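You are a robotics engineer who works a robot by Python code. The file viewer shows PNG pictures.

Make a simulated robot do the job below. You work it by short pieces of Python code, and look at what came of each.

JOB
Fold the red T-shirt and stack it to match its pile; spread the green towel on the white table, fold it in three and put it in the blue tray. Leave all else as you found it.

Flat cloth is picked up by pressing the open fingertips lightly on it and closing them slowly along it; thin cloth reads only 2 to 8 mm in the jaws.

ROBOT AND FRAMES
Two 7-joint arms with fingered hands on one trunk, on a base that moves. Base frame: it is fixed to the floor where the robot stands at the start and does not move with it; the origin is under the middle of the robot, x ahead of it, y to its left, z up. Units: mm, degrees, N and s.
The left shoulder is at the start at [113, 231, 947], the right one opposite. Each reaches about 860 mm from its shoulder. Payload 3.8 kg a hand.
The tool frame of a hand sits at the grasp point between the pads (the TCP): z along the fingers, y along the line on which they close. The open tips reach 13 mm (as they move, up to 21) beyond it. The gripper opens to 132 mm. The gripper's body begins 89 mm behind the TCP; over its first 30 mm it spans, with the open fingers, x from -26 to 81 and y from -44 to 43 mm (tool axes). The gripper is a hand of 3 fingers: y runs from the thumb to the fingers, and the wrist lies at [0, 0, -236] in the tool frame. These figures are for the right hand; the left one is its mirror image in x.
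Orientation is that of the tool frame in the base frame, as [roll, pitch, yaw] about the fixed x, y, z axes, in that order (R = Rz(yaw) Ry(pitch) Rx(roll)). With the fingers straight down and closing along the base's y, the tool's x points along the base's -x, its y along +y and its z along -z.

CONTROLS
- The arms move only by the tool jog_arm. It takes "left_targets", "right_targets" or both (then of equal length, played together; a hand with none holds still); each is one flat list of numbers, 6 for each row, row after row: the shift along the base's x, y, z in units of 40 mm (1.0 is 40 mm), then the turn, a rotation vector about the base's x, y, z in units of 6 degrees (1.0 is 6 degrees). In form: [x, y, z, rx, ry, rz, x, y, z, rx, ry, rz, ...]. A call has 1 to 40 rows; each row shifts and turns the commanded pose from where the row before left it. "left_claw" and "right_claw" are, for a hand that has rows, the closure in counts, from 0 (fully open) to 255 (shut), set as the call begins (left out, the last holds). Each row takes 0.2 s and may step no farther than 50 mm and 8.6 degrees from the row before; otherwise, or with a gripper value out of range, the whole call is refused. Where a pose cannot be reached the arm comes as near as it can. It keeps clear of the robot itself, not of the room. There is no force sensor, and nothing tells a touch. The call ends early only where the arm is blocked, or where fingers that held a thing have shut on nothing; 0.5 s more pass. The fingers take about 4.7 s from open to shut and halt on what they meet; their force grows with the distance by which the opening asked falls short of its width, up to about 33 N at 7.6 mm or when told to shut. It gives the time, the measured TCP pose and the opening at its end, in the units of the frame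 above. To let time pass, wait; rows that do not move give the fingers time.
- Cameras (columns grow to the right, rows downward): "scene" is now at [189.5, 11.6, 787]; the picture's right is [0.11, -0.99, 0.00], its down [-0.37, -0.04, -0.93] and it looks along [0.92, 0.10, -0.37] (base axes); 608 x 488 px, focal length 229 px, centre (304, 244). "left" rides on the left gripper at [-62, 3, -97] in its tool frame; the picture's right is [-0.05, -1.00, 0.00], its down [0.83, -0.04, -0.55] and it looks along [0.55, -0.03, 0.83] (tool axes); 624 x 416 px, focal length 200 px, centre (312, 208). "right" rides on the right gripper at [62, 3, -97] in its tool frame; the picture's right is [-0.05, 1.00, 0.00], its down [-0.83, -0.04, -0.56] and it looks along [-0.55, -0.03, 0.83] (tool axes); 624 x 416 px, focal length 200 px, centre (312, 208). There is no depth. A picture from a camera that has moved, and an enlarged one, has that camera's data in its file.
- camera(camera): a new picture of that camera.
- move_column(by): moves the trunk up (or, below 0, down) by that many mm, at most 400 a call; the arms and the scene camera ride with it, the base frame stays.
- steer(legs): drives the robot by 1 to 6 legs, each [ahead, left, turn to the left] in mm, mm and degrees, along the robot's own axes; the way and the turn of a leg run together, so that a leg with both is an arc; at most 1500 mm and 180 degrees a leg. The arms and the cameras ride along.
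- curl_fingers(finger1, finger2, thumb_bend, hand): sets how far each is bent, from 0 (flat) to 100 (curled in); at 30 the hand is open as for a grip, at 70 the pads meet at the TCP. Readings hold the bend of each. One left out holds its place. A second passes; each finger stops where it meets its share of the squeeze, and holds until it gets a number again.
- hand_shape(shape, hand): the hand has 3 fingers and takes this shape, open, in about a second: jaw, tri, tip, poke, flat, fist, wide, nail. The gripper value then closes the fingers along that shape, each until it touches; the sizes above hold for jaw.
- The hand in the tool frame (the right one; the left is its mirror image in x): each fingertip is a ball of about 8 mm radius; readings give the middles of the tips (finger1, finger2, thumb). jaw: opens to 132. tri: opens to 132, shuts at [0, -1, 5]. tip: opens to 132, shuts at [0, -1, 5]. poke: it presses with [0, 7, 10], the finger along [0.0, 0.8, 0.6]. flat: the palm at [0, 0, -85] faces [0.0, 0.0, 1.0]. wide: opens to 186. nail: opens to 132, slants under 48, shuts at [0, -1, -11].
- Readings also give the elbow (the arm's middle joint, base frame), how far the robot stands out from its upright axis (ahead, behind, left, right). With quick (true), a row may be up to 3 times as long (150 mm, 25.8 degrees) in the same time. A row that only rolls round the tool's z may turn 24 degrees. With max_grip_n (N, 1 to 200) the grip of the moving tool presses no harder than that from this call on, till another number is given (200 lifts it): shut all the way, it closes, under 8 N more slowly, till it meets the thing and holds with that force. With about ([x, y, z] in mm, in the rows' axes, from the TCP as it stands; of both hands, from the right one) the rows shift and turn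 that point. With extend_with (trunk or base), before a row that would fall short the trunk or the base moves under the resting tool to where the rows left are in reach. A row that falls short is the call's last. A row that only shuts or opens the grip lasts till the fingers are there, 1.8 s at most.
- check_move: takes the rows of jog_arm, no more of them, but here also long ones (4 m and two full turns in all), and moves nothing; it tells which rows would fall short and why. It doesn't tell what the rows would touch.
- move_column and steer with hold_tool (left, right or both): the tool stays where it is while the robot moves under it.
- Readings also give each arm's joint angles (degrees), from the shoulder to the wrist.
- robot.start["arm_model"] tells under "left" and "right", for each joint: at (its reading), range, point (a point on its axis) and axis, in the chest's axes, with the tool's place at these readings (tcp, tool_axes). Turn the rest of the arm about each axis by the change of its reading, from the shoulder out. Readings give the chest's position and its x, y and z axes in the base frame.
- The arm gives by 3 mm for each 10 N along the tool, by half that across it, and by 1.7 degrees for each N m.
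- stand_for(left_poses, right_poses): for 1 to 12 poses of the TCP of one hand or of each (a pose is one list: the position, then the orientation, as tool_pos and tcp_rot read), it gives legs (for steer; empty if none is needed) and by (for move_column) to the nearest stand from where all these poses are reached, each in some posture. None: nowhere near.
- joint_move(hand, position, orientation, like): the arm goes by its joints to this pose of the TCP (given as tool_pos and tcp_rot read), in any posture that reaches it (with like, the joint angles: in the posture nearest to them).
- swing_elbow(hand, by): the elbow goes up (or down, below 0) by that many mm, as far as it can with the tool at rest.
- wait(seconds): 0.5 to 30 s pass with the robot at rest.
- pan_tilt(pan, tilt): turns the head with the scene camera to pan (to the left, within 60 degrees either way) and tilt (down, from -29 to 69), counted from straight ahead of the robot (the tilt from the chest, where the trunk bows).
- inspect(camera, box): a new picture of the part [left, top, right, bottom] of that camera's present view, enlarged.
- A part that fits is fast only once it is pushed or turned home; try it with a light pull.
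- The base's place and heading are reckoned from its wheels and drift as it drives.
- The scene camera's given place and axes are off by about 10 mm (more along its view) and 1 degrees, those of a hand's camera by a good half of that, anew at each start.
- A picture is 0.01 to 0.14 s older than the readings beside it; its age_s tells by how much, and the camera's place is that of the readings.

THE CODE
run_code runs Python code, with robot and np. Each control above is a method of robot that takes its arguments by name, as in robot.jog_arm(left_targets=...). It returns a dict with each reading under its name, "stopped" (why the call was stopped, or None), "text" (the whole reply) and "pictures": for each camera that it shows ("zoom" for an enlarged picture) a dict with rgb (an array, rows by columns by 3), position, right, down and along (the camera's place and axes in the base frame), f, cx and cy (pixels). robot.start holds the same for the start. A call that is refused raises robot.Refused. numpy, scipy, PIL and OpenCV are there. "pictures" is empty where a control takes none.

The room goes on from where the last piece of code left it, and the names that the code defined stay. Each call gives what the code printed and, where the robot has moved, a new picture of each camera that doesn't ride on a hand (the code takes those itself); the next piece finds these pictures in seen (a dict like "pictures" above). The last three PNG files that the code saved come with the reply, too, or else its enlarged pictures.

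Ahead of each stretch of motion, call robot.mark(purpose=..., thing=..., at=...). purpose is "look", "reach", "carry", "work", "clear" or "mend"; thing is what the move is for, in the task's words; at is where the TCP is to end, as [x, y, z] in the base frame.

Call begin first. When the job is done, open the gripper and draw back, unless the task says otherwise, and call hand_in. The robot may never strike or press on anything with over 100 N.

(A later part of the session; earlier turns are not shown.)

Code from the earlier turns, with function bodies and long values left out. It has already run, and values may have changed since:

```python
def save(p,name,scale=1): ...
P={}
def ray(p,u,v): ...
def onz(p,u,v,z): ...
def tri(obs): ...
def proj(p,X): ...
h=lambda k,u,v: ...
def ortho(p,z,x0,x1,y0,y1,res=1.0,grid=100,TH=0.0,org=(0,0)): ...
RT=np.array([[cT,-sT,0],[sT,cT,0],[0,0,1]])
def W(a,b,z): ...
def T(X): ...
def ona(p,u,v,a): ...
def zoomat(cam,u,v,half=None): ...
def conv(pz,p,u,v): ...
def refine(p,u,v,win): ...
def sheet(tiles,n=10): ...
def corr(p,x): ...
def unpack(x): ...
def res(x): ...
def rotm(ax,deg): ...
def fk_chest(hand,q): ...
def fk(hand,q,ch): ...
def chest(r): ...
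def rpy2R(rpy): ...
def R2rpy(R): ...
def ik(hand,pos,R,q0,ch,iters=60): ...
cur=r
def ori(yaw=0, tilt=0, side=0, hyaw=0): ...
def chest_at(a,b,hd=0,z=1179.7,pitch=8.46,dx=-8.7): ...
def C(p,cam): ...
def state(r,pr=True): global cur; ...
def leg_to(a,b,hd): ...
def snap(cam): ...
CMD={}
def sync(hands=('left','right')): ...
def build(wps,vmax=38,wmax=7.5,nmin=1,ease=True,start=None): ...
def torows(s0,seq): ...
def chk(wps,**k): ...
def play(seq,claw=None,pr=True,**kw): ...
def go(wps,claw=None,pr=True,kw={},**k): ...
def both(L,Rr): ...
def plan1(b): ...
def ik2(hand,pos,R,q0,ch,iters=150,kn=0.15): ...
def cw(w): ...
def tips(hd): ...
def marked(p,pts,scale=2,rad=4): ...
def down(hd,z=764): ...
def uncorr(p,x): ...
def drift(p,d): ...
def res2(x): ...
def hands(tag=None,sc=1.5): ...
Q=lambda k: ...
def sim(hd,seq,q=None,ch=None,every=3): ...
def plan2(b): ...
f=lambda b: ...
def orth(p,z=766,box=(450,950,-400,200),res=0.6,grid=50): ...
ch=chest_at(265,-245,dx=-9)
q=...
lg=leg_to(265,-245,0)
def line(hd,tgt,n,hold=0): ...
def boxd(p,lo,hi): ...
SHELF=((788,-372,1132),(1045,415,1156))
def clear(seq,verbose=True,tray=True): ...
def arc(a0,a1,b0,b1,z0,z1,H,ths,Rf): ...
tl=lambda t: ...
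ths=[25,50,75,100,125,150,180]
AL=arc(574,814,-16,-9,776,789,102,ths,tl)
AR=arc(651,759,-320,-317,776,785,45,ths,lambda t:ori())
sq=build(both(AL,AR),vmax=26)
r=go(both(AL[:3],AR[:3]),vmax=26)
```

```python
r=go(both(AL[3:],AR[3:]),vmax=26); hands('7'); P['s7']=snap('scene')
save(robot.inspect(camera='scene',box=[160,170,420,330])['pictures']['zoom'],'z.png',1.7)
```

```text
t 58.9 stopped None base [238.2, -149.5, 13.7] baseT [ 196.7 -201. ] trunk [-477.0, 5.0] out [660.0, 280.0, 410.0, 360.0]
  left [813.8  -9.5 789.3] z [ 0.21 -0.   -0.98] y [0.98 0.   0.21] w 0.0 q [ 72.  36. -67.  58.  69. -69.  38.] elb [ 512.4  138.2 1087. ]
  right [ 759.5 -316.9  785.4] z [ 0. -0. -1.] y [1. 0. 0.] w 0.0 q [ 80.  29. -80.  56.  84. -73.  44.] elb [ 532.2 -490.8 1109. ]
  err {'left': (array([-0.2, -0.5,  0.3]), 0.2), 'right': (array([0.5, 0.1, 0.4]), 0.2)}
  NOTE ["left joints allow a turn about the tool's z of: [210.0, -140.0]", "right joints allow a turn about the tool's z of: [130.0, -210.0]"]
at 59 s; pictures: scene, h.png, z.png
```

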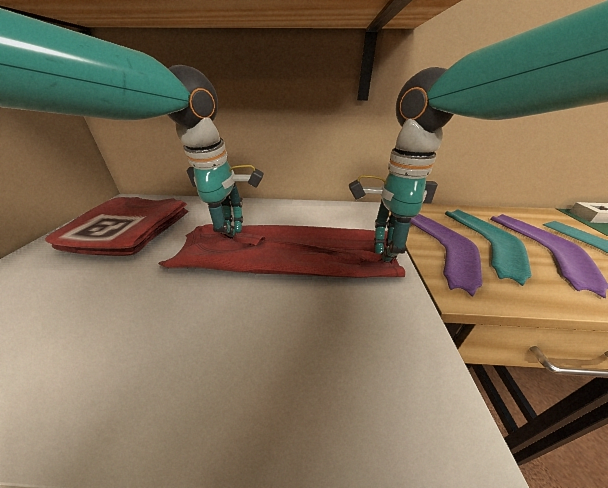

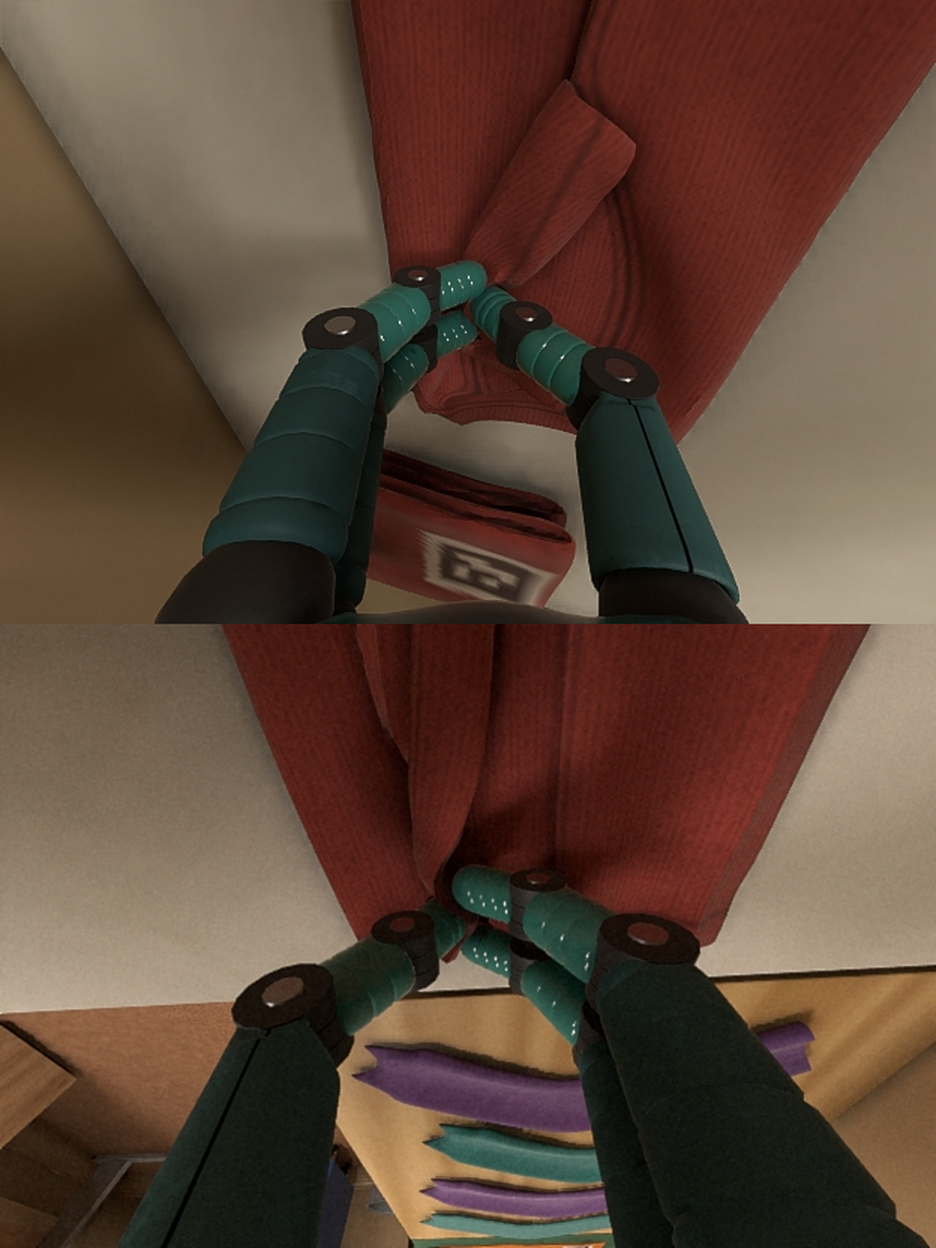

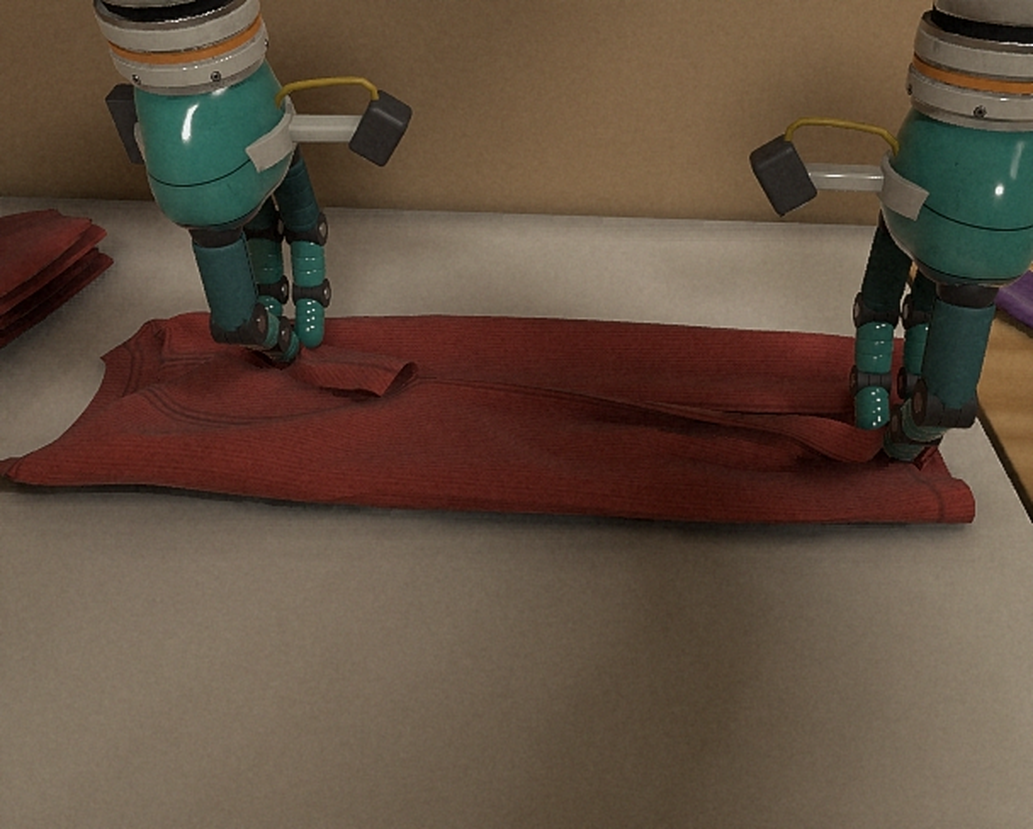

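```python
orth(P['s7'],z=769,box=(620,950,-400,200)).save('o1.png')
sheet([orth(P['l7'],z=770,box=(620,950,-200,200)),orth(P['r7'],z=770,box=(620,950,-420,-20))],2).save('o2.png')
```

```text
at 59 s; pictures: o1.png, o2.png
```

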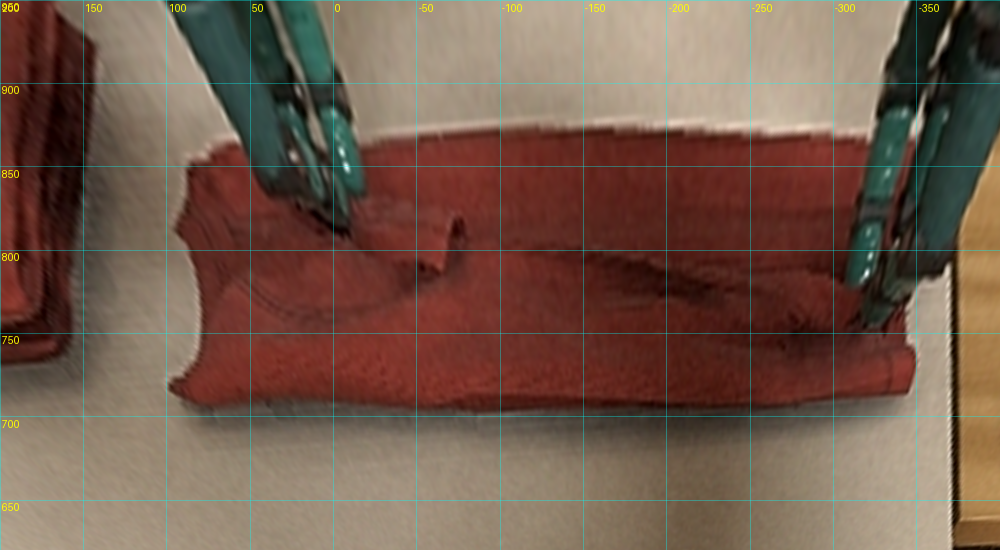

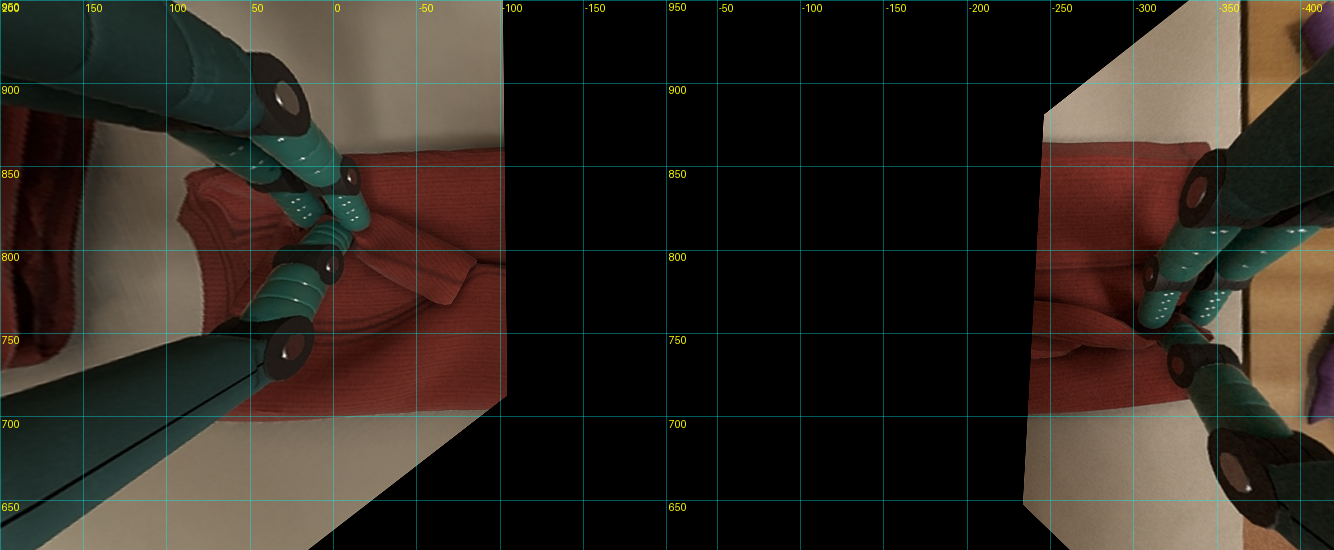

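```python
r=go(both([(799,-9,788,ori(0,10))],[(757,-317,784,ori())]),nmin=3,ease=False,pr=False)
robot.mark(purpose="clear",thing="red T-shirt",at=W(790,-9,840).tolist())
r=play({'left':line('left',(806,-9,792),5),'right':line('right',(765,-317,787),5)},claw={'left':cw(40),'right':cw(46)},pr=False)
r=go(both([(800,-9,825,ori(0,13))],[(775,-319,822,ori(0,3))]),vmax=15)
hands('8'); P['s8']=snap('scene')
save(robot.inspect(camera='scene',box=[160,170,420,330])['pictures']['zoom'],'z.png',1.7)
sheet([orth(P['l8'],z=770,box=(620,950,-200,200)),orth(P['r8'],z=770,box=(620,950,-420,-20))],2).save('o2.png')
```

```text
NOTE ["left joints allow a turn about the tool's z of: [210.0, -140.0]", "right joints allow a turn about the tool's z of: [130.0, -210.0]"]
  NOTE ["left joints allow a turn about the tool's z of: [210.0, -140.0]", "right joints allow a turn about the tool's z of: [130.0, -210.0]"]
t 62.8 stopped None base [238.2, -149.5, 13.7] baseT [ 196.7 -201. ] trunk [-477.0, 5.0] out [660.0, 280.0, 440.0, 370.0]
  left [799.8  -9.3 824.9] z [ 0.23  0.   -0.97] y [ 0.97 -0.    0.23] w 40.5 q [ 74.  42. -67.  70.  69. -72.  44.] elb [ 508.5  164.7 1106. ]
  right [ 775.6 -319.2  821.4] z [ 0.05  0.   -1.  ] y [1.   0.   0.05] w 45.6 q [ 84.  32. -80.  59.  85. -74.  44.] elb [ 536.1 -498.9 1132.2]
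  err {'left': (array([-0.2, -0.3, -0.1]), 0.1), 'right': (array([ 0.6, -0.2, -0.6]), 0.3)}
  NOTE ["left joints allow a turn about the tool's z of: [220.0, -190.0]", "right joints allow a turn about the tool's z of: [130.0, -210.0]"]
at 63 s; pictures: scene, h.png, z.png, o2.png
```

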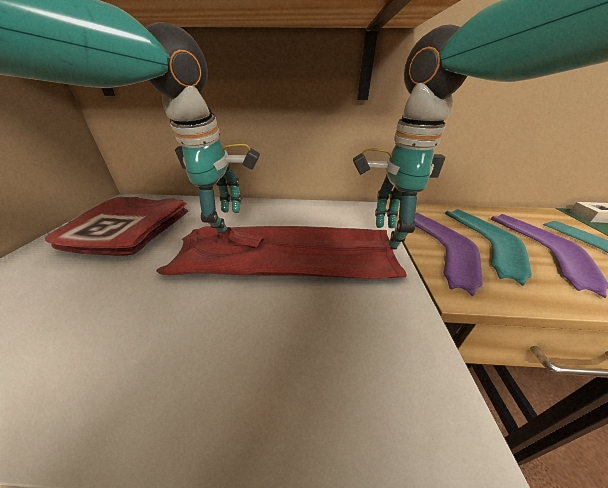

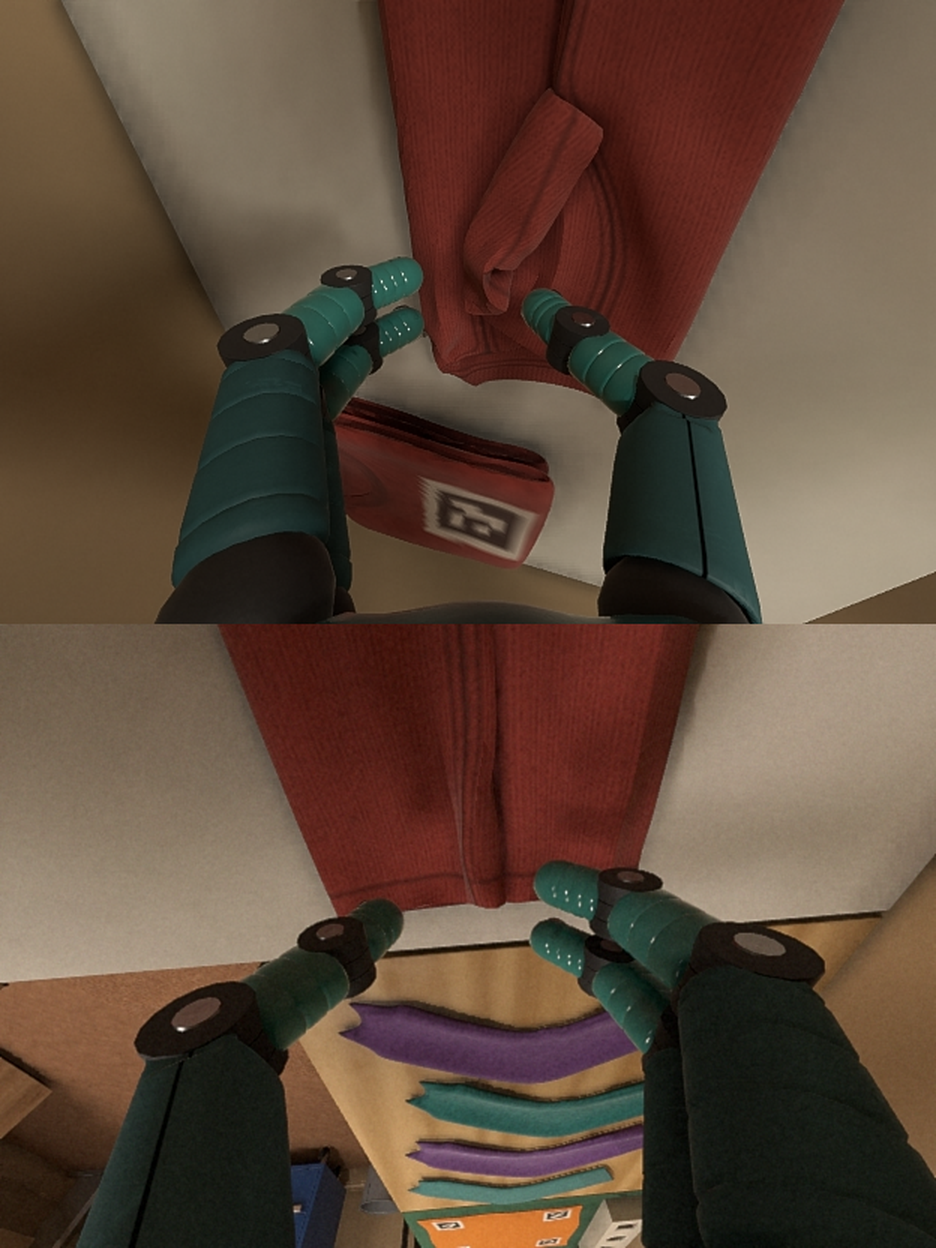

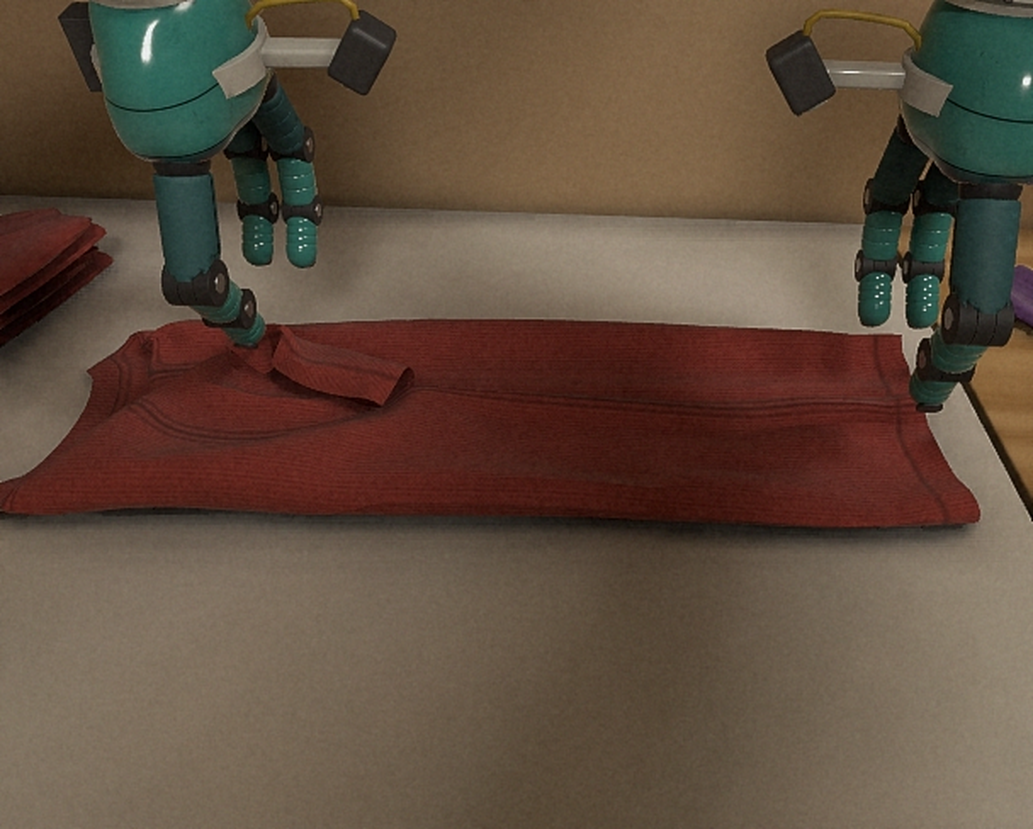

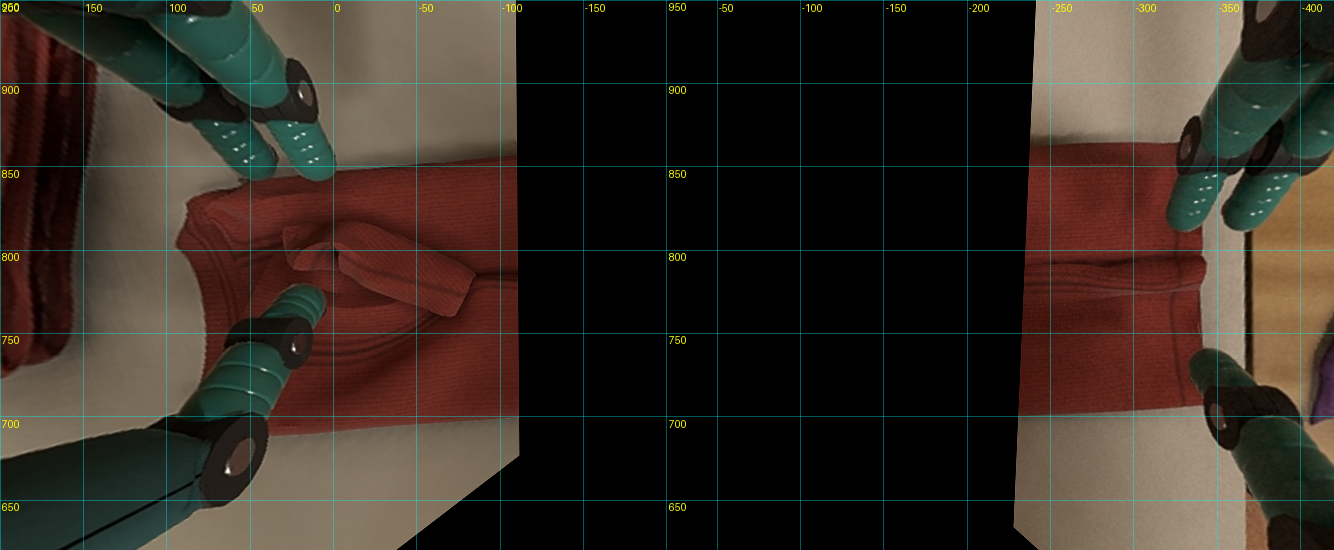

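```python
def clearw(hd,wps,q,ch,st,vmax=28):
    global cur
    sq=build({hd:wps},start={hd:st},vmax=vmax)
    old=cur; cur=dict(cur); cur[hd+'_joint angles']=q; cur['chest position']=ch[0]; cur['chest axes']=ch[1].T
    try:
        clear(sq); q,_=sim(hd,sq[hd],every=4)
    finally: cur=old
    return q,sq[hd][-1]
def sd(s,t=0,yaw=90): return ori(yaw,t,-s)
HD=-22
ch=chest_at(197,-201,HD,dx=-9)
q=np.array(cur['left_joint angles']); p,R_,pts,_=fk('left',q,ch); print(T(p),T(pts[1]),T(pts[5]))
st=(p,R_)
q,st=clearw('left',[(784,-320,810,sd(0)),(784,-320,776,sd(0))],q,ch,st)
HF=[(783,-298,815,sd(12)),(781,-268,868,sd(38)),(777,-205,915,sd(58)),(773,-135,928,sd(65)),(769,-60,905,sd(60)),(765,0,855,sd(48)),(762,38,797,sd(35))]
q,st=clearw('left',HF,q,ch,st)
```

```text
[ 833.8 -250.4  824.5] [ 316.3    8.1 1187.6] [ 784.2 -230.7 1054.9]
left ikerr 0.3 {'shelf': (22, 0, 'fore0.8'), 'lwall': (321, 0, 'fore0.0'), 'bwall': (153, 0, 'finger'), 'table': (40, 18, 'finger')} end q [ 74.  20. -57.  44.  65. -82. 147.] elb [ 600.4  -90.2 1067.6]
   left 0 [ 831.7 -253.3  824.5] err 0 [ 74.  42. -67.  70.  68. -72.  47.] elb [ 629.3   16.9 1105.5] wr [ 782.4 -235.  1055. ]
   left 4 [ 812.  -280.9  824. ] err 0 [ 75.  36. -66.  67.  66. -78.  75.] elb [ 626.7  -16.2 1099.1] wr [ 769.2 -275.7 1056.5]
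   left 8 [ 796.5 -302.6  821.9] err 0 [ 76.  30. -63.  61.  66. -83. 102.] elb [ 620.7  -47.9 1092.6] wr [ 766.6 -306.4 1056.4]
   left 12 [ 787.  -315.8  817.4] err 0 [ 76.  25. -60.  54.  66. -85. 127.] elb [ 613.7  -70.4 1086.8] wr [ 772.9 -321.4 1053.3]
   left 16 [ 784.  -320.   808.4] err 0 [ 75.  23. -57.  49.  66. -86. 149.] elb [ 608.4  -80.6 1079.8] wr [ 784.  -320.1 1044.7]
   left 18 [ 784. -320.  776.] err 0 [ 74.  20. -57.  44.  65. -82. 147.] elb [ 600.4  -90.2 1067.6] wr [ 783.8 -320.  1012.5]
left ikerr 0.2 {'shelf': (21, 4, 'wrist'), 'lwall': (81, 18, 'fore0.0'), 'bwall': (170, 0, 'cam'), 'table': (26, 20, 'finger')} end q [ 18.  66. -13.  78. 102. -71. 103.] elb [ 479.9  256.  1046.6]
   left 0 [ 783.8 -314.9  785.1] err 0 [ 72.  24. -56.  50.  66. -82. 148.] elb [ 606.2  -67.8 1065.5] wr [ 783.7 -304.5 1021.3]
   left 4 [ 781.8 -279.2  851.6] err 0 [ 56.  44. -40.  80.  78. -71. 145.] elb [ 599.    74.  1043.3] wr [ 781.7 -162.3 1057.1]
   left 8 [ 777.1 -206.8  914.4] err 0 [ 35.  53. -19.  88. 103. -61. 123.] elb [ 539.3  171.9 1014.2] wr [ 777.1   -7.5 1041.6]
   left 12 [ 771.2 -100.9  922. ] err 0 [ 23.  58.  -6.  85. 117. -68. 108.] elb [ 495.5  224.6 1017.7] wr [ 771.2  109.3 1030.1]
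   left 16 [765.7  -9.5 865.4] err 0 [ 17.  64.  -6.  80. 113. -73. 102.] elb [ 478.6  252.9 1039.5] wr [ 765.7  172.  1016.9]
   left 20 [762.  38. 797.] err 0 [ 18.  66. -13.  78. 102. -71. 103.] elb [ 479.9  256.  1046.6] wr [762.  173.6 990.8]
at 63 s; pictures: none, as the robot has not moved
```

```python
robot.mark(purpose="reach",thing="red T-shirt",at=W(784,-320,775).tolist())
r=state(robot.steer(legs=[[0,0,-22.2]])); sync()
if not r['stopped']:
    state(robot.pan_tilt(pan=30,tilt=35),False)
    def sd(s,t=0,yaw=-90): return ori(yaw,t,-s)
    Rr=CMD['right'][1]; pr_=T(CMD['right'][0])
    wp=both([(784,-320,815,sd(0))],[(pr_[0]-130,pr_[1]-10,860,Rr)])
    sq=build(wp); clear(sq); c=chk(wp)
    if 'every row' in c['text']:
        r=play(sq,claw={'left':cw(34)})
        P['l9']=snap('left'); P['s9']=snap('scene'); save(P['l9'],'l.png',1.5)
        sheet([orth(P['l9'],z=768,box=(620,950,-420,-120)),orth(P['s9'],z=768,box=(620,950,-420,180))][::-1],2).save('o2.png')
```

```text
t 64.2 stopped None base [236.0, -150.3, -8.8] baseT [ 194.4 -201.2] trunk [-476.0, 5.0] out [660.0, 280.0, 440.0, 370.0]
  left [ 827.4 -256.5  825.2] z [ 0.21 -0.08 -0.97] y [ 0.9  -0.37  0.22] w 40.5 q [ 74.  42. -68.  70.  69. -72.  44.] elb [ 624.9   15.5 1106. ]
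  right [ 685.8 -533.3  821.5] z [ 0.05 -0.01 -1.  ] y [ 0.92 -0.38  0.05] w 45.6 q [ 84.  32. -80.  59.  86. -74.  44.] elb [ 396.  -608.3 1132. ]
left ikerr 0.2 {'shelf': (21, 4, 'fore0.8'), 'lwall': (325, 0, 'fore0.0'), 'bwall': (160, 0, 'finger'), 'table': (79, 11, 'finger')} end q [ 81.  26. -72.  48.  81. -79. -30.] elb [ 614.1  -81.3 1111.7]
right ikerr 0.3 {'shelf': (156, 0, 'wrist'), 'lwall': (862, 0, 'cam'), 'bwall': (296, 0, 'finger'), 'table': (160, 0, 'finger')} end q [ 81.  56. -81. 102.  82. -74.  63.] elb [ 305.5 -703.9 1170.7]
12 rows: every row is in reach
left fingertips at the last pose, as now bent (base frame): [[832.0, -158.0, 810.0], [855.0, -152.0, 810.0], [830.0, -99.0, 811.0]]
right fingertips at the last pose, as now bent (base frame): [[700.0, -391.0, 857.0], [696.0, -415.0, 857.0], [636.0, -393.0, 855.0]]
t 68.3 stopped None base [236.0, -150.3, -8.7] baseT [ 194.4 -201.2] trunk [-476.0, 5.0] out [640.0, 280.0, 340.0, 490.0]
  left [ 783.6 -318.5  814.9] z [ 0.  0. -1.] y [-0. -1. -0.] w 33.0 q [ 80.  26. -70.  48.  79. -80. -30.] elb [ 613.1  -80.2 1108.2]
  right [ 556.2 -542.9  860.6] z [ 0.05 -0.02 -1.  ] y [ 0.92 -0.38  0.05] w 45.6 q [ 81.  56. -80. 102.  82. -75.  63.] elb [ 306.5 -702.9 1169.9]
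  err {'left': (array([-0.4,  1.5, -0.1]), 0.2), 'right': (array([0.4, 0.4, 0.6]), 0.1)}
  NOTE ["left joints allow a turn about the tool's z of: [140.0, -200.0]", "right joints allow a turn about the tool's z of: [110.0, -230.0]"]
at 68 s; pictures: scene, l.png, o2.png
```

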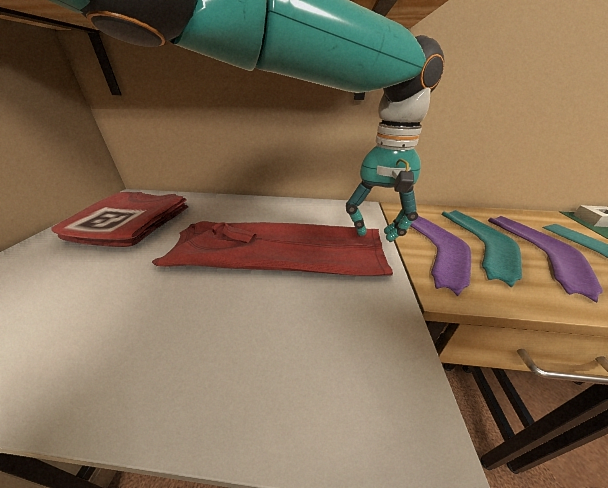

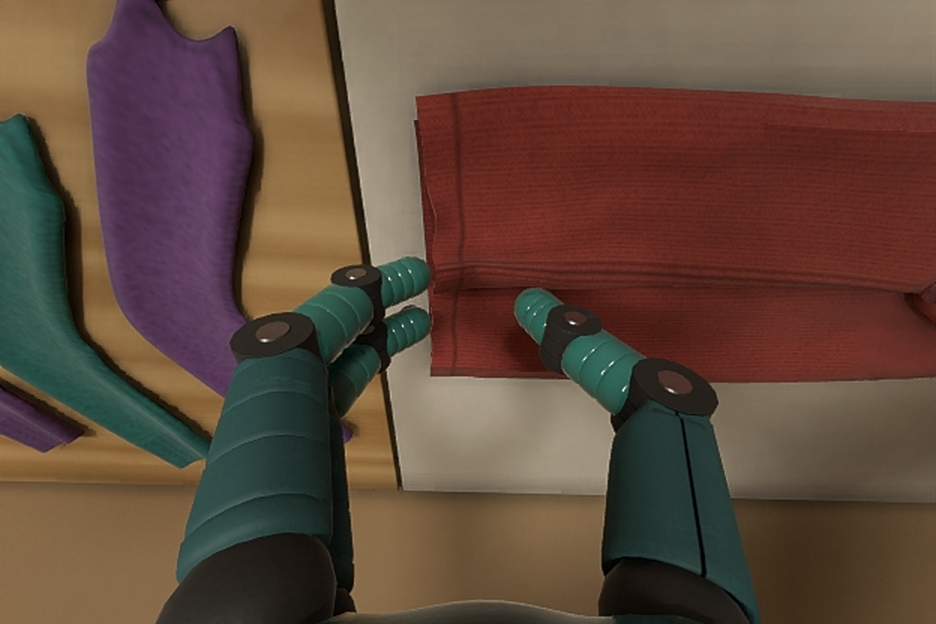

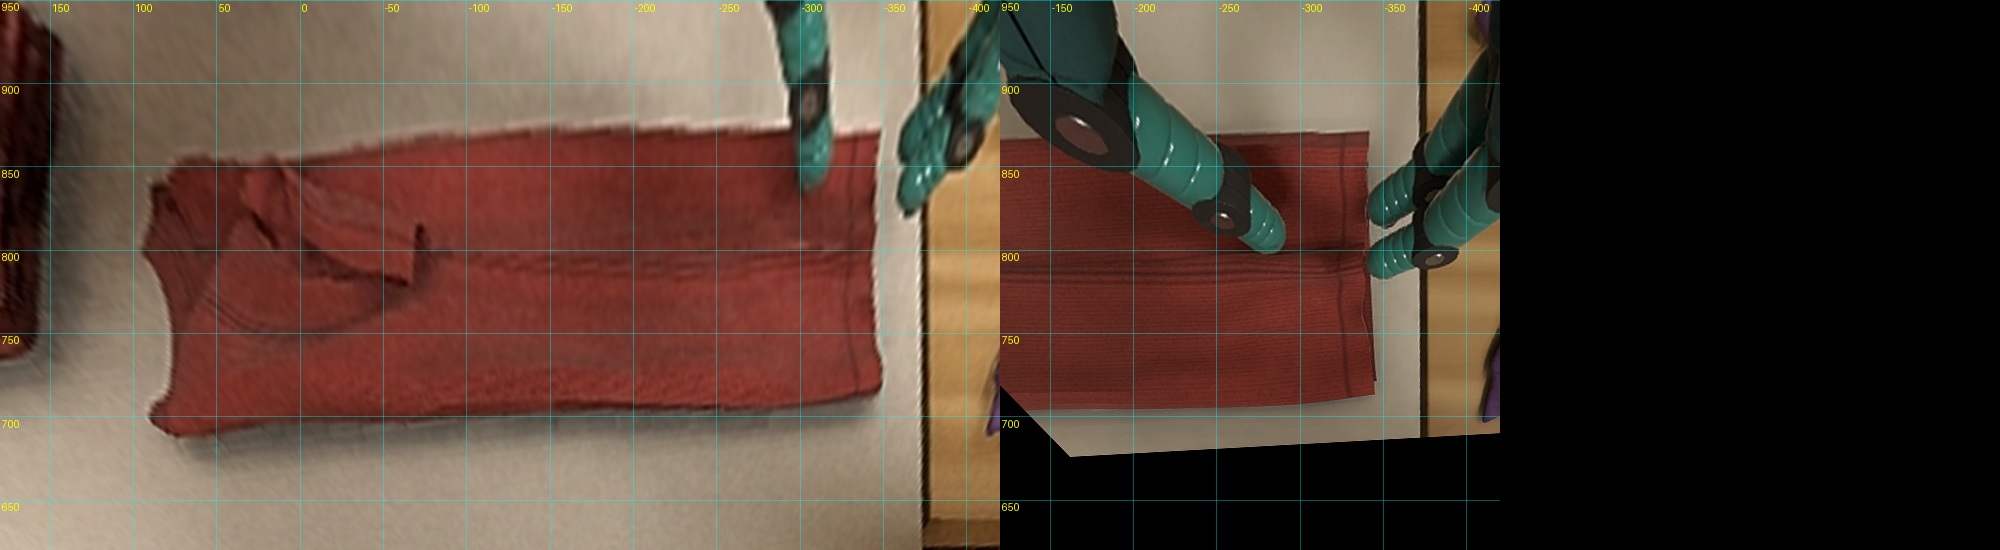

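```python
r=go({'left':[(795,-319,792,sd(0)),(795,-319,774.5)]},claw={'left':cw(38)},vmax=15)
robot.mark(purpose="work",thing="red T-shirt",at=W(764,38,797).tolist())
r=play({'left':line('left',(795,-301,773.5),7,1)},claw={'left':255})
print(r['left_fingertips'])
def hand(hd,sc=1.5,tag=None):
    p=snap(hd); save(p,hd[0]+'.png',sc)
    if tag: P[hd[0]+tag]=p
    return p
hand('left')
save(robot.inspect(camera='scene',box=[300,190,430,300])['pictures']['zoom'],'z.png',1.3)
```

```text
t 69.7 stopped None base [235.9, -150.3, -8.7] baseT [ 194.3 -201.2] trunk [-476.0, 5.0] out [650.0, 280.0, 320.0, 490.0]
  left [ 795.4 -318.   776.5] z [ 0.  0. -1.] y [ 0. -1. -0.] w 36.9 q [ 79.  20. -70.  35.  78. -76. -37.] elb [ 597.9 -108.3 1091. ]
  right [ 555.9 -542.9  860.7] z [ 0.04 -0.01 -1.  ] y [ 0.92 -0.38  0.05] w 45.6 q [ 81.  56. -80. 101.  82. -75.  63.] elb [ 306.5 -702.9 1169.9]
  err {'left': (array([0.4, 1. , 2. ]), 0.1)}
  NOTE ["left joints allow a turn about the tool's z of: [130.0, -210.0]"]
t 71.8 stopped None base [236.0, -150.3, -8.7] baseT [ 194.4 -201.2] trunk [-476.0, 5.0] out [640.0, 280.0, 340.0, 490.0]
  left [ 795.4 -301.8  776.8] z [ 0.  0. -1.] y [-0. -1. -0.] w 0.0 q [ 77.  24. -70.  42.  78. -76. -35.] elb [ 606.5  -83.  1089.1]
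  right [ 555.4 -543.1  860. ] z [ 0.04 -0.01 -1.  ] y [ 0.92 -0.38  0.05] w 45.6 q [ 81.  56. -80. 101.  82. -75.  63.] elb [ 306.5 -702.9 1169.9]
  err {'left': (array([ 0.4, -0.8,  3.3]), 0.2)}
  NOTE ["left joints allow a turn about the tool's z of: [130.0, -210.0]"]
[[-12.7, 5.8, 7.3], [11.3, 5.8, 7.1], [-0.3, -12.9, 3.9]]
at 72 s; pictures: scene, l.png, z.png
```

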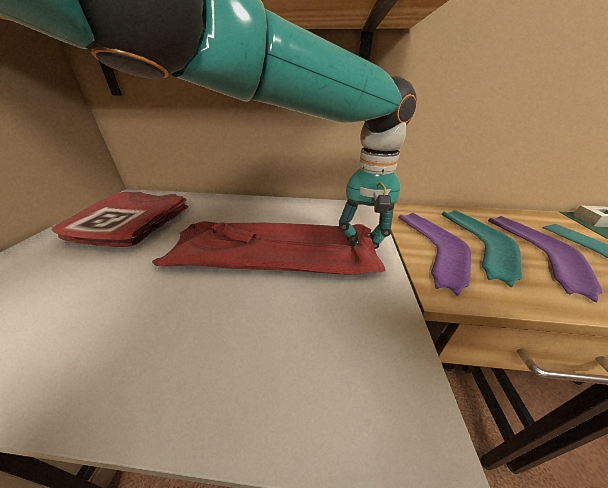

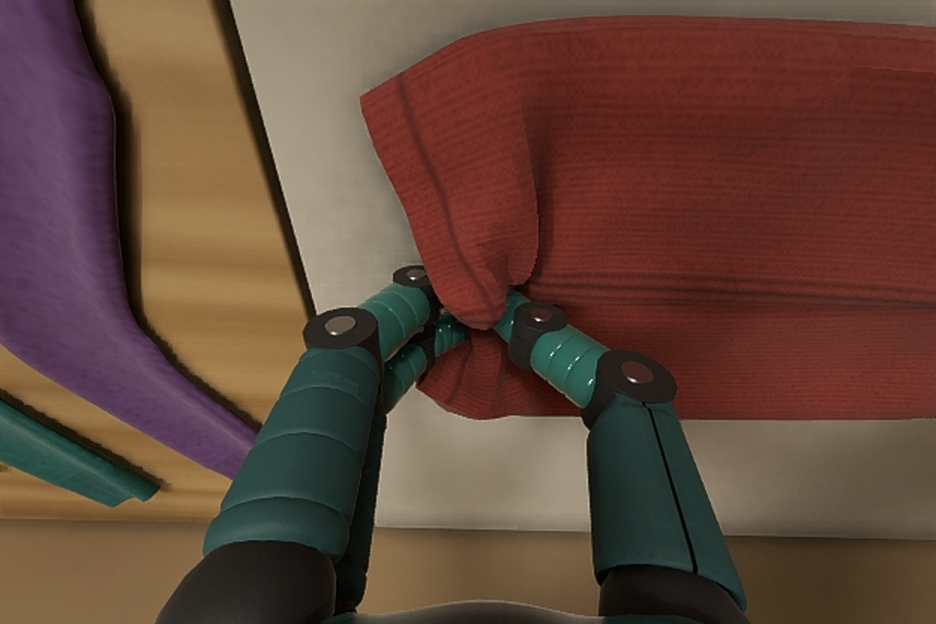

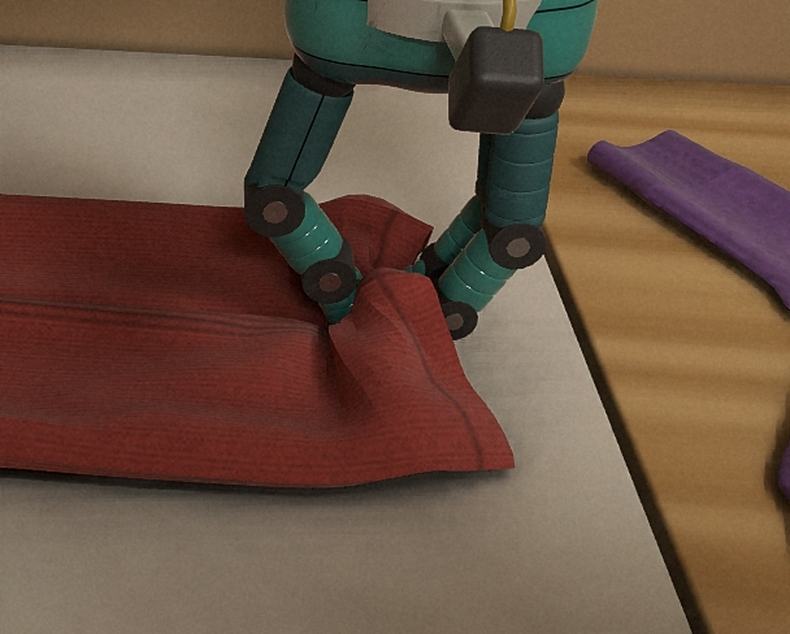

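```python
HF=[(794,-295,815,sd(13)),(792,-266,868,sd(38)),(789,-205,915,sd(58,0,-89)),(785,-135,928,sd(66,0,-88)),(781,-62,905,sd(64,0,-87)),(778,-2,857,sd(52,0,-86)),(776,30,803,sd(38,0,-86))]
sq=build({'left':HF},vmax=28); clear(sq); c=chk({'left':HF},vmax=28)
if 'every row' in c['text']:
    r=go({'left':HF[:4]},vmax=28); hand('left')
    save(robot.inspect(camera='scene',box=[130,90,390,300])['pictures']['zoom'],'z.png',1.5)
```

```text
left ikerr 0.2 {'shelf': (21, 4, 'wrist'), 'lwall': (84, 18, 'fore0.0'), 'bwall': (188, 0, 'box'), 'table': (37, 20, 'finger')} end q [ 25.  72. -28.  73. 117. -64. -80.] elb [ 500.6  251.3 1078.4]
21 rows: every row is in reach
left fingertips at the last pose, as now bent (base frame): [[738.0, 202.0, 802.0], [761.0, 207.0, 802.0], [746.0, 215.0, 794.0]]
t 78.4 stopped None base [236.0, -150.3, -8.7] baseT [ 194.4 -201.2] trunk [-476.0, 5.0] out [540.0, 280.0, 590.0, 490.0]
  left [ 785.6 -133.8  928.3] z [-0.   -0.91 -0.41] y [ 0.03 -0.41  0.91] w 0.0 q [ 31.  65. -23.  81. 131. -59. -77.] elb [ 521.7  220.2 1052.9]
  right [ 555.9 -543.   860.4] z [ 0.04 -0.01 -1.  ] y [ 0.92 -0.38  0.05] w 45.6 q [ 82.  56. -80. 102.  82. -75.  64.] elb [ 306.1 -703.9 1169.8]
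  err {'left': (array([0.6, 1.2, 0.3]), 0.1)}
  NOTE ["left joints allow a turn about the tool's z of: [100.0, -270.0]"]
at 79 s; pictures: scene, l.png, z.png
```

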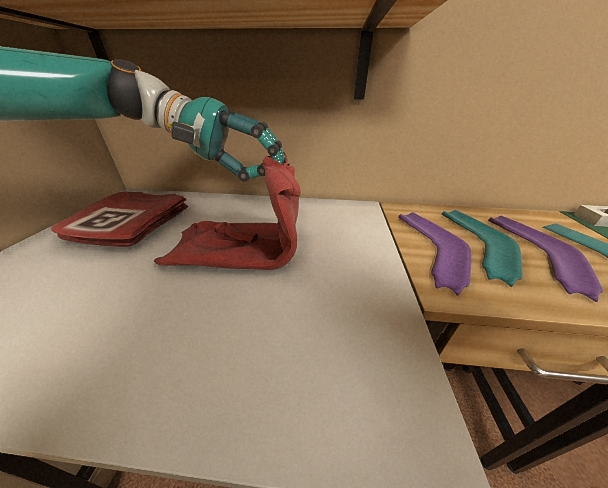

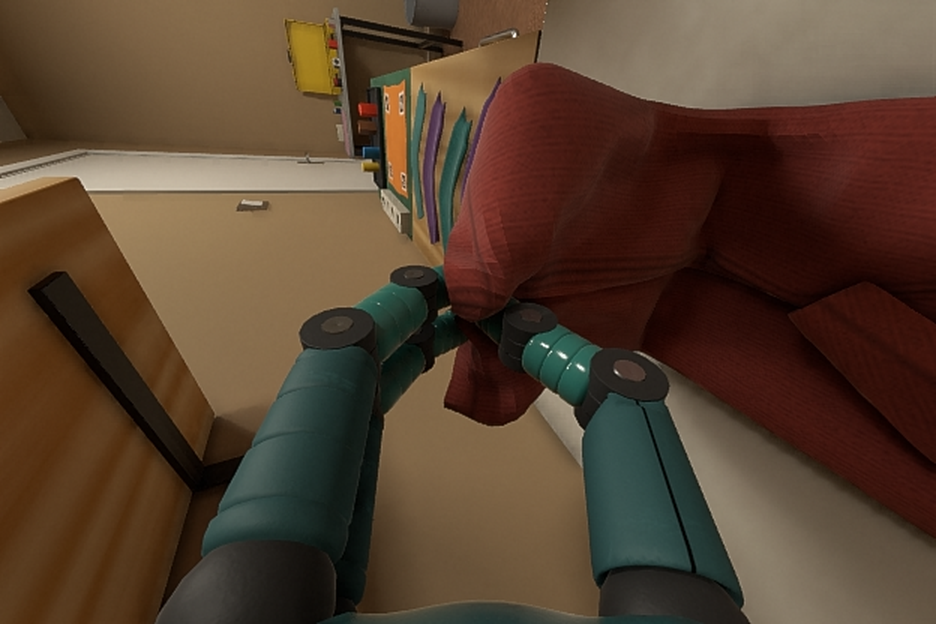

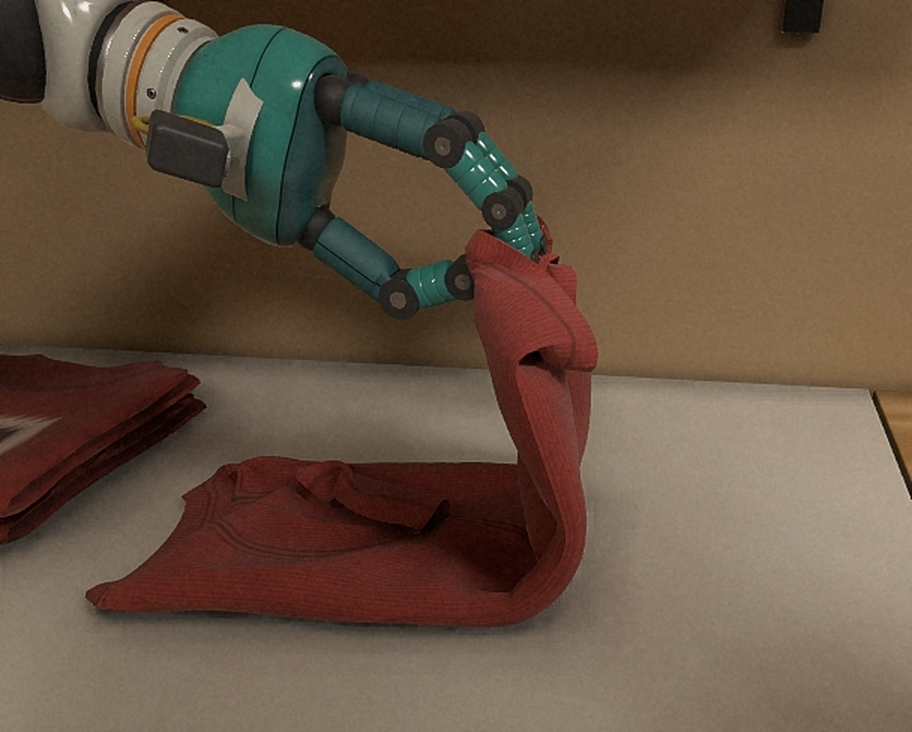

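```python
HF2=[(781,-66,908,sd(80,0,-87)),(778,-8,870,sd(78,0,-86)),(776,24,828,sd(68,0,-86))]
sq=build({'left':HF2},vmax=26); clear(sq); c=chk({'left':HF2},vmax=26)
if 'every row' in c['text']:
    r=play(sq); hand('left'); P['s10']=snap('scene')
    save(robot.inspect(camera='scene',box=[90,130,330,300])['pictures']['zoom'],'z.png',1.7)
```

```text
left ikerr 0.1 {'shelf': (61, 0, 'wrist'), 'lwall': (112, 9, 'wrist'), 'bwall': (199, 0, 'box'), 'table': (27, 9, 'finger')} end q [  24.   60.  -17.   50.  138.  -82. -103.] elb [ 497.   223.6 1022.5]
10 rows: every row is in reach
left fingertips at the last pose, as now bent (base frame): [[739.0, 195.0, 831.0], [762.0, 202.0, 831.0], [748.0, 205.0, 820.0]]
t 81.1 stopped None base [236.0, -150.3, -8.7] baseT [ 194.4 -201.2] trunk [-476.0, 5.0] out [530.0, 280.0, 690.0, 490.0]
  left [775.6  24.9 828. ] z [-0.   -0.93 -0.38] y [ 0.07 -0.38  0.92] w 0.0 q [  23.   58.  -13.   50.  133.  -83. -101.] elb [ 494.9  219.5 1016. ]
  right [ 555.8 -542.9  860.2] z [ 0.04 -0.02 -1.  ] y [ 0.92 -0.38  0.05] w 45.6 q [ 81.  56. -80. 101.  82. -75.  63.] elb [ 306.2 -703.  1169.9]
  err {'left': (array([-0.4,  0.9,  0. ]), 0.2)}
  NOTE ["left joints allow a turn about the tool's z of: [70.0, -280.0]"]
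at 81 s; pictures: scene, l.png, z.png
```

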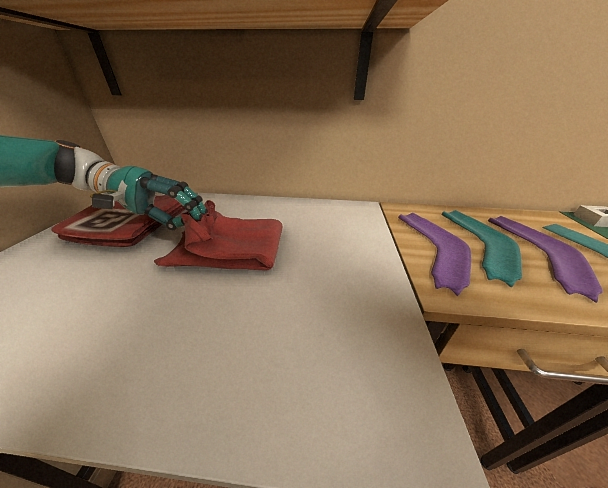

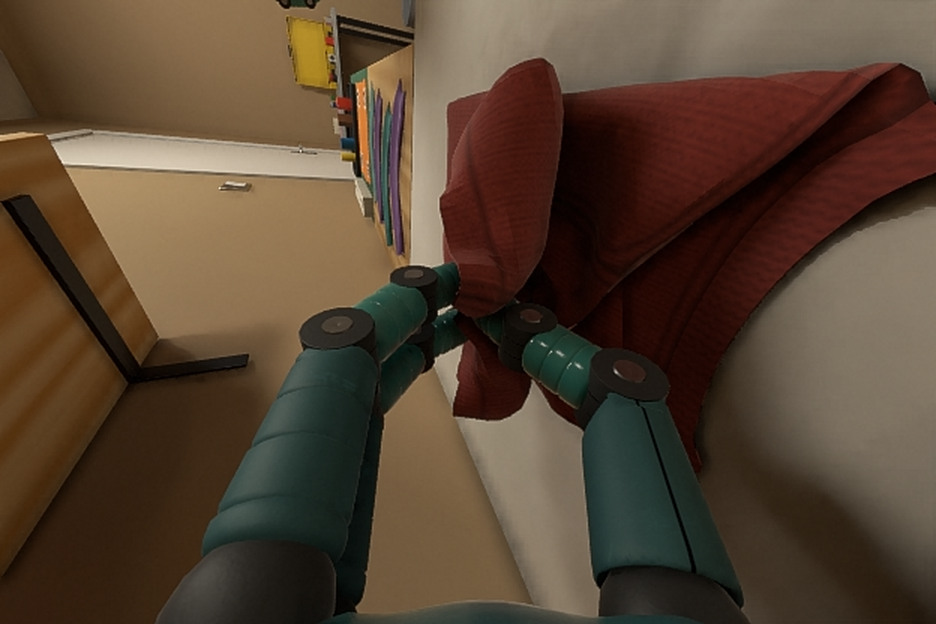

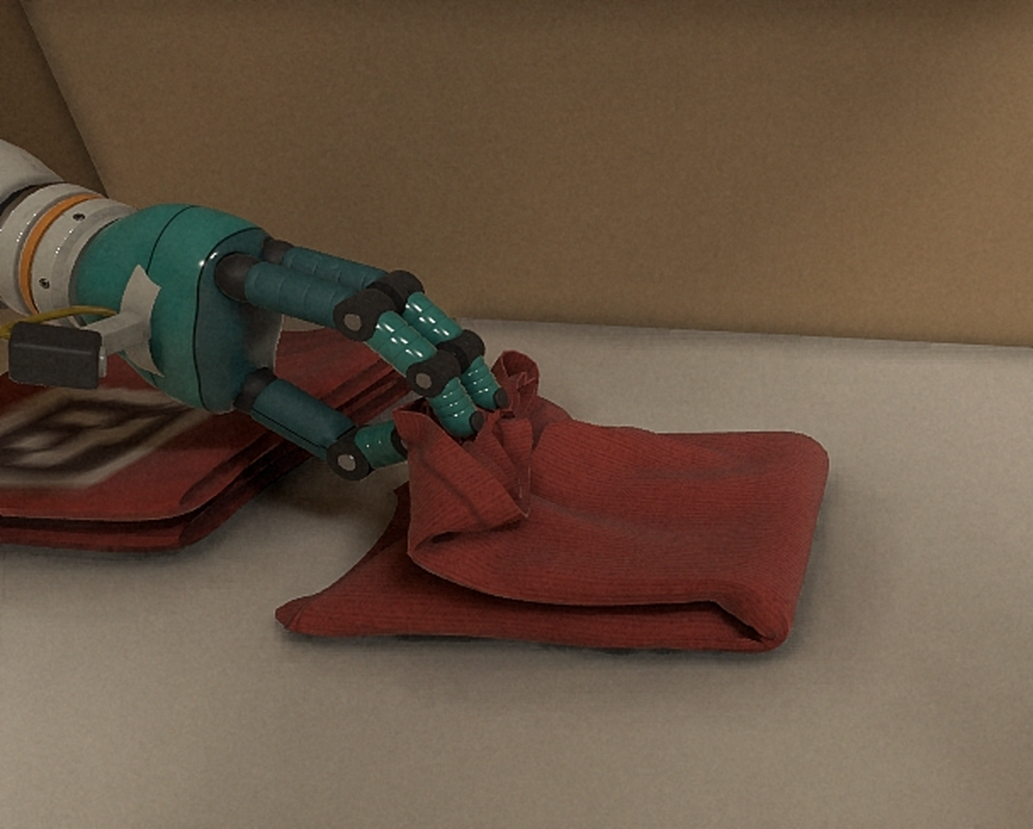

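```python
sheet([orth(P['s10'],z=764,box=(620,950,-220,180)),orth(P['s10'],z=780,box=(620,950,-220,180))],2).save('o2.png')
```

```text
at 81 s; pictures: o2.png
```

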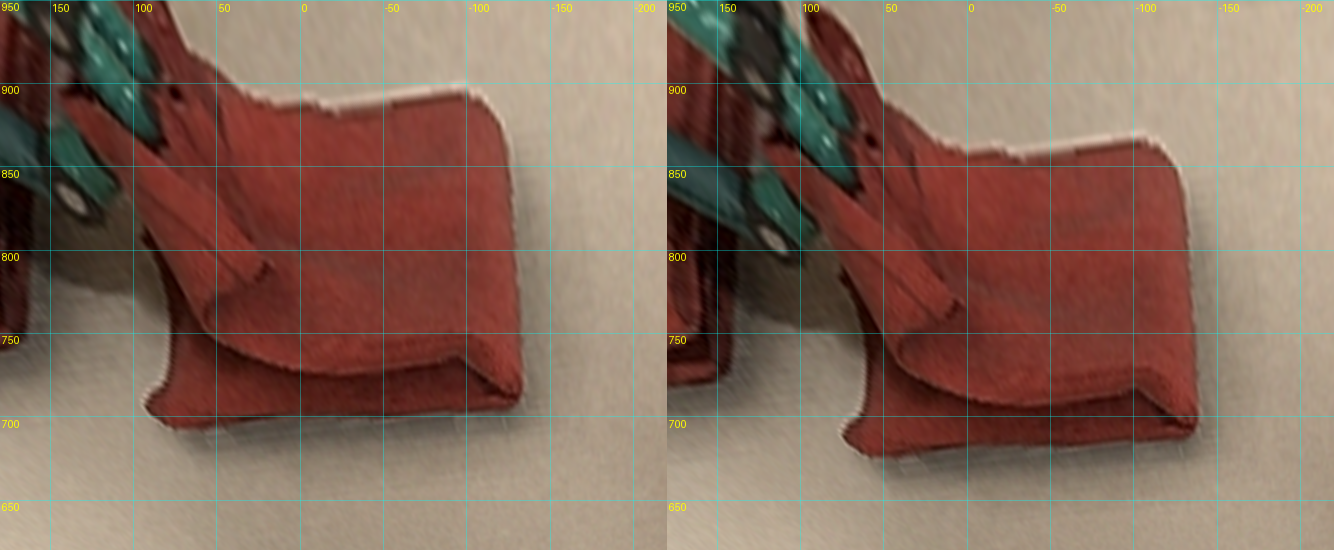

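```python
robot.mark(purpose="clear",thing="red T-shirt",at=W(772,85,860).tolist())
r=play({'left':line('left',(776,30,832),5)},claw={'left':cw(44)},pr=False)
wp={'left':[(774,62,838,sd(66,0,-86)),(772,85,870,sd(58,0,-86))]}
sq=build(wp,vmax=18); clear(sq); r=play(sq); hand('left'); P['s11']=snap('scene')
save(robot.inspect(camera='scene',box=[90,130,330,300])['pictures']['zoom'],'z.png',1.7)
```

```text
NOTE ["left joints allow a turn about the tool's z of: [70.0, -280.0]"]
left ikerr 0.2 {'shelf': (83, 6, 'wrist'), 'lwall': (70, 6, 'wrist'), 'bwall': (207, 0, 'box'), 'table': (32, 0, 'finger')} end q [ 18.  69. -11.  57. 132. -83. -96.] elb [ 482.1  260.1 1064.6]
t 84.2 stopped None base [236.0, -150.3, -8.7] baseT [ 194.4 -201.2] trunk [-476.0, 5.0] out [530.0, 280.0, 730.0, 490.0]
  left [771.5  86.2 870.6] z [ 0.   -0.85 -0.53] y [ 0.07 -0.52  0.85] w 45.0 q [ 18.  70. -12.  57. 133. -83. -96.] elb [ 482.3  260.6 1066. ]
  right [ 555.8 -542.9  860.2] z [ 0.04 -0.01 -1.  ] y [ 0.92 -0.38  0.05] w 45.6 q [ 81.  56. -80. 102.  82. -75.  63.] elb [ 306.2 -703.  1169.9]
  err {'left': (array([-0.5,  1.2,  0.6]), 0.4)}
  NOTE ["left joints allow a turn about the tool's z of: [80.0, -280.0]"]
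at 84 s; pictures: scene, l.png, z.png
```

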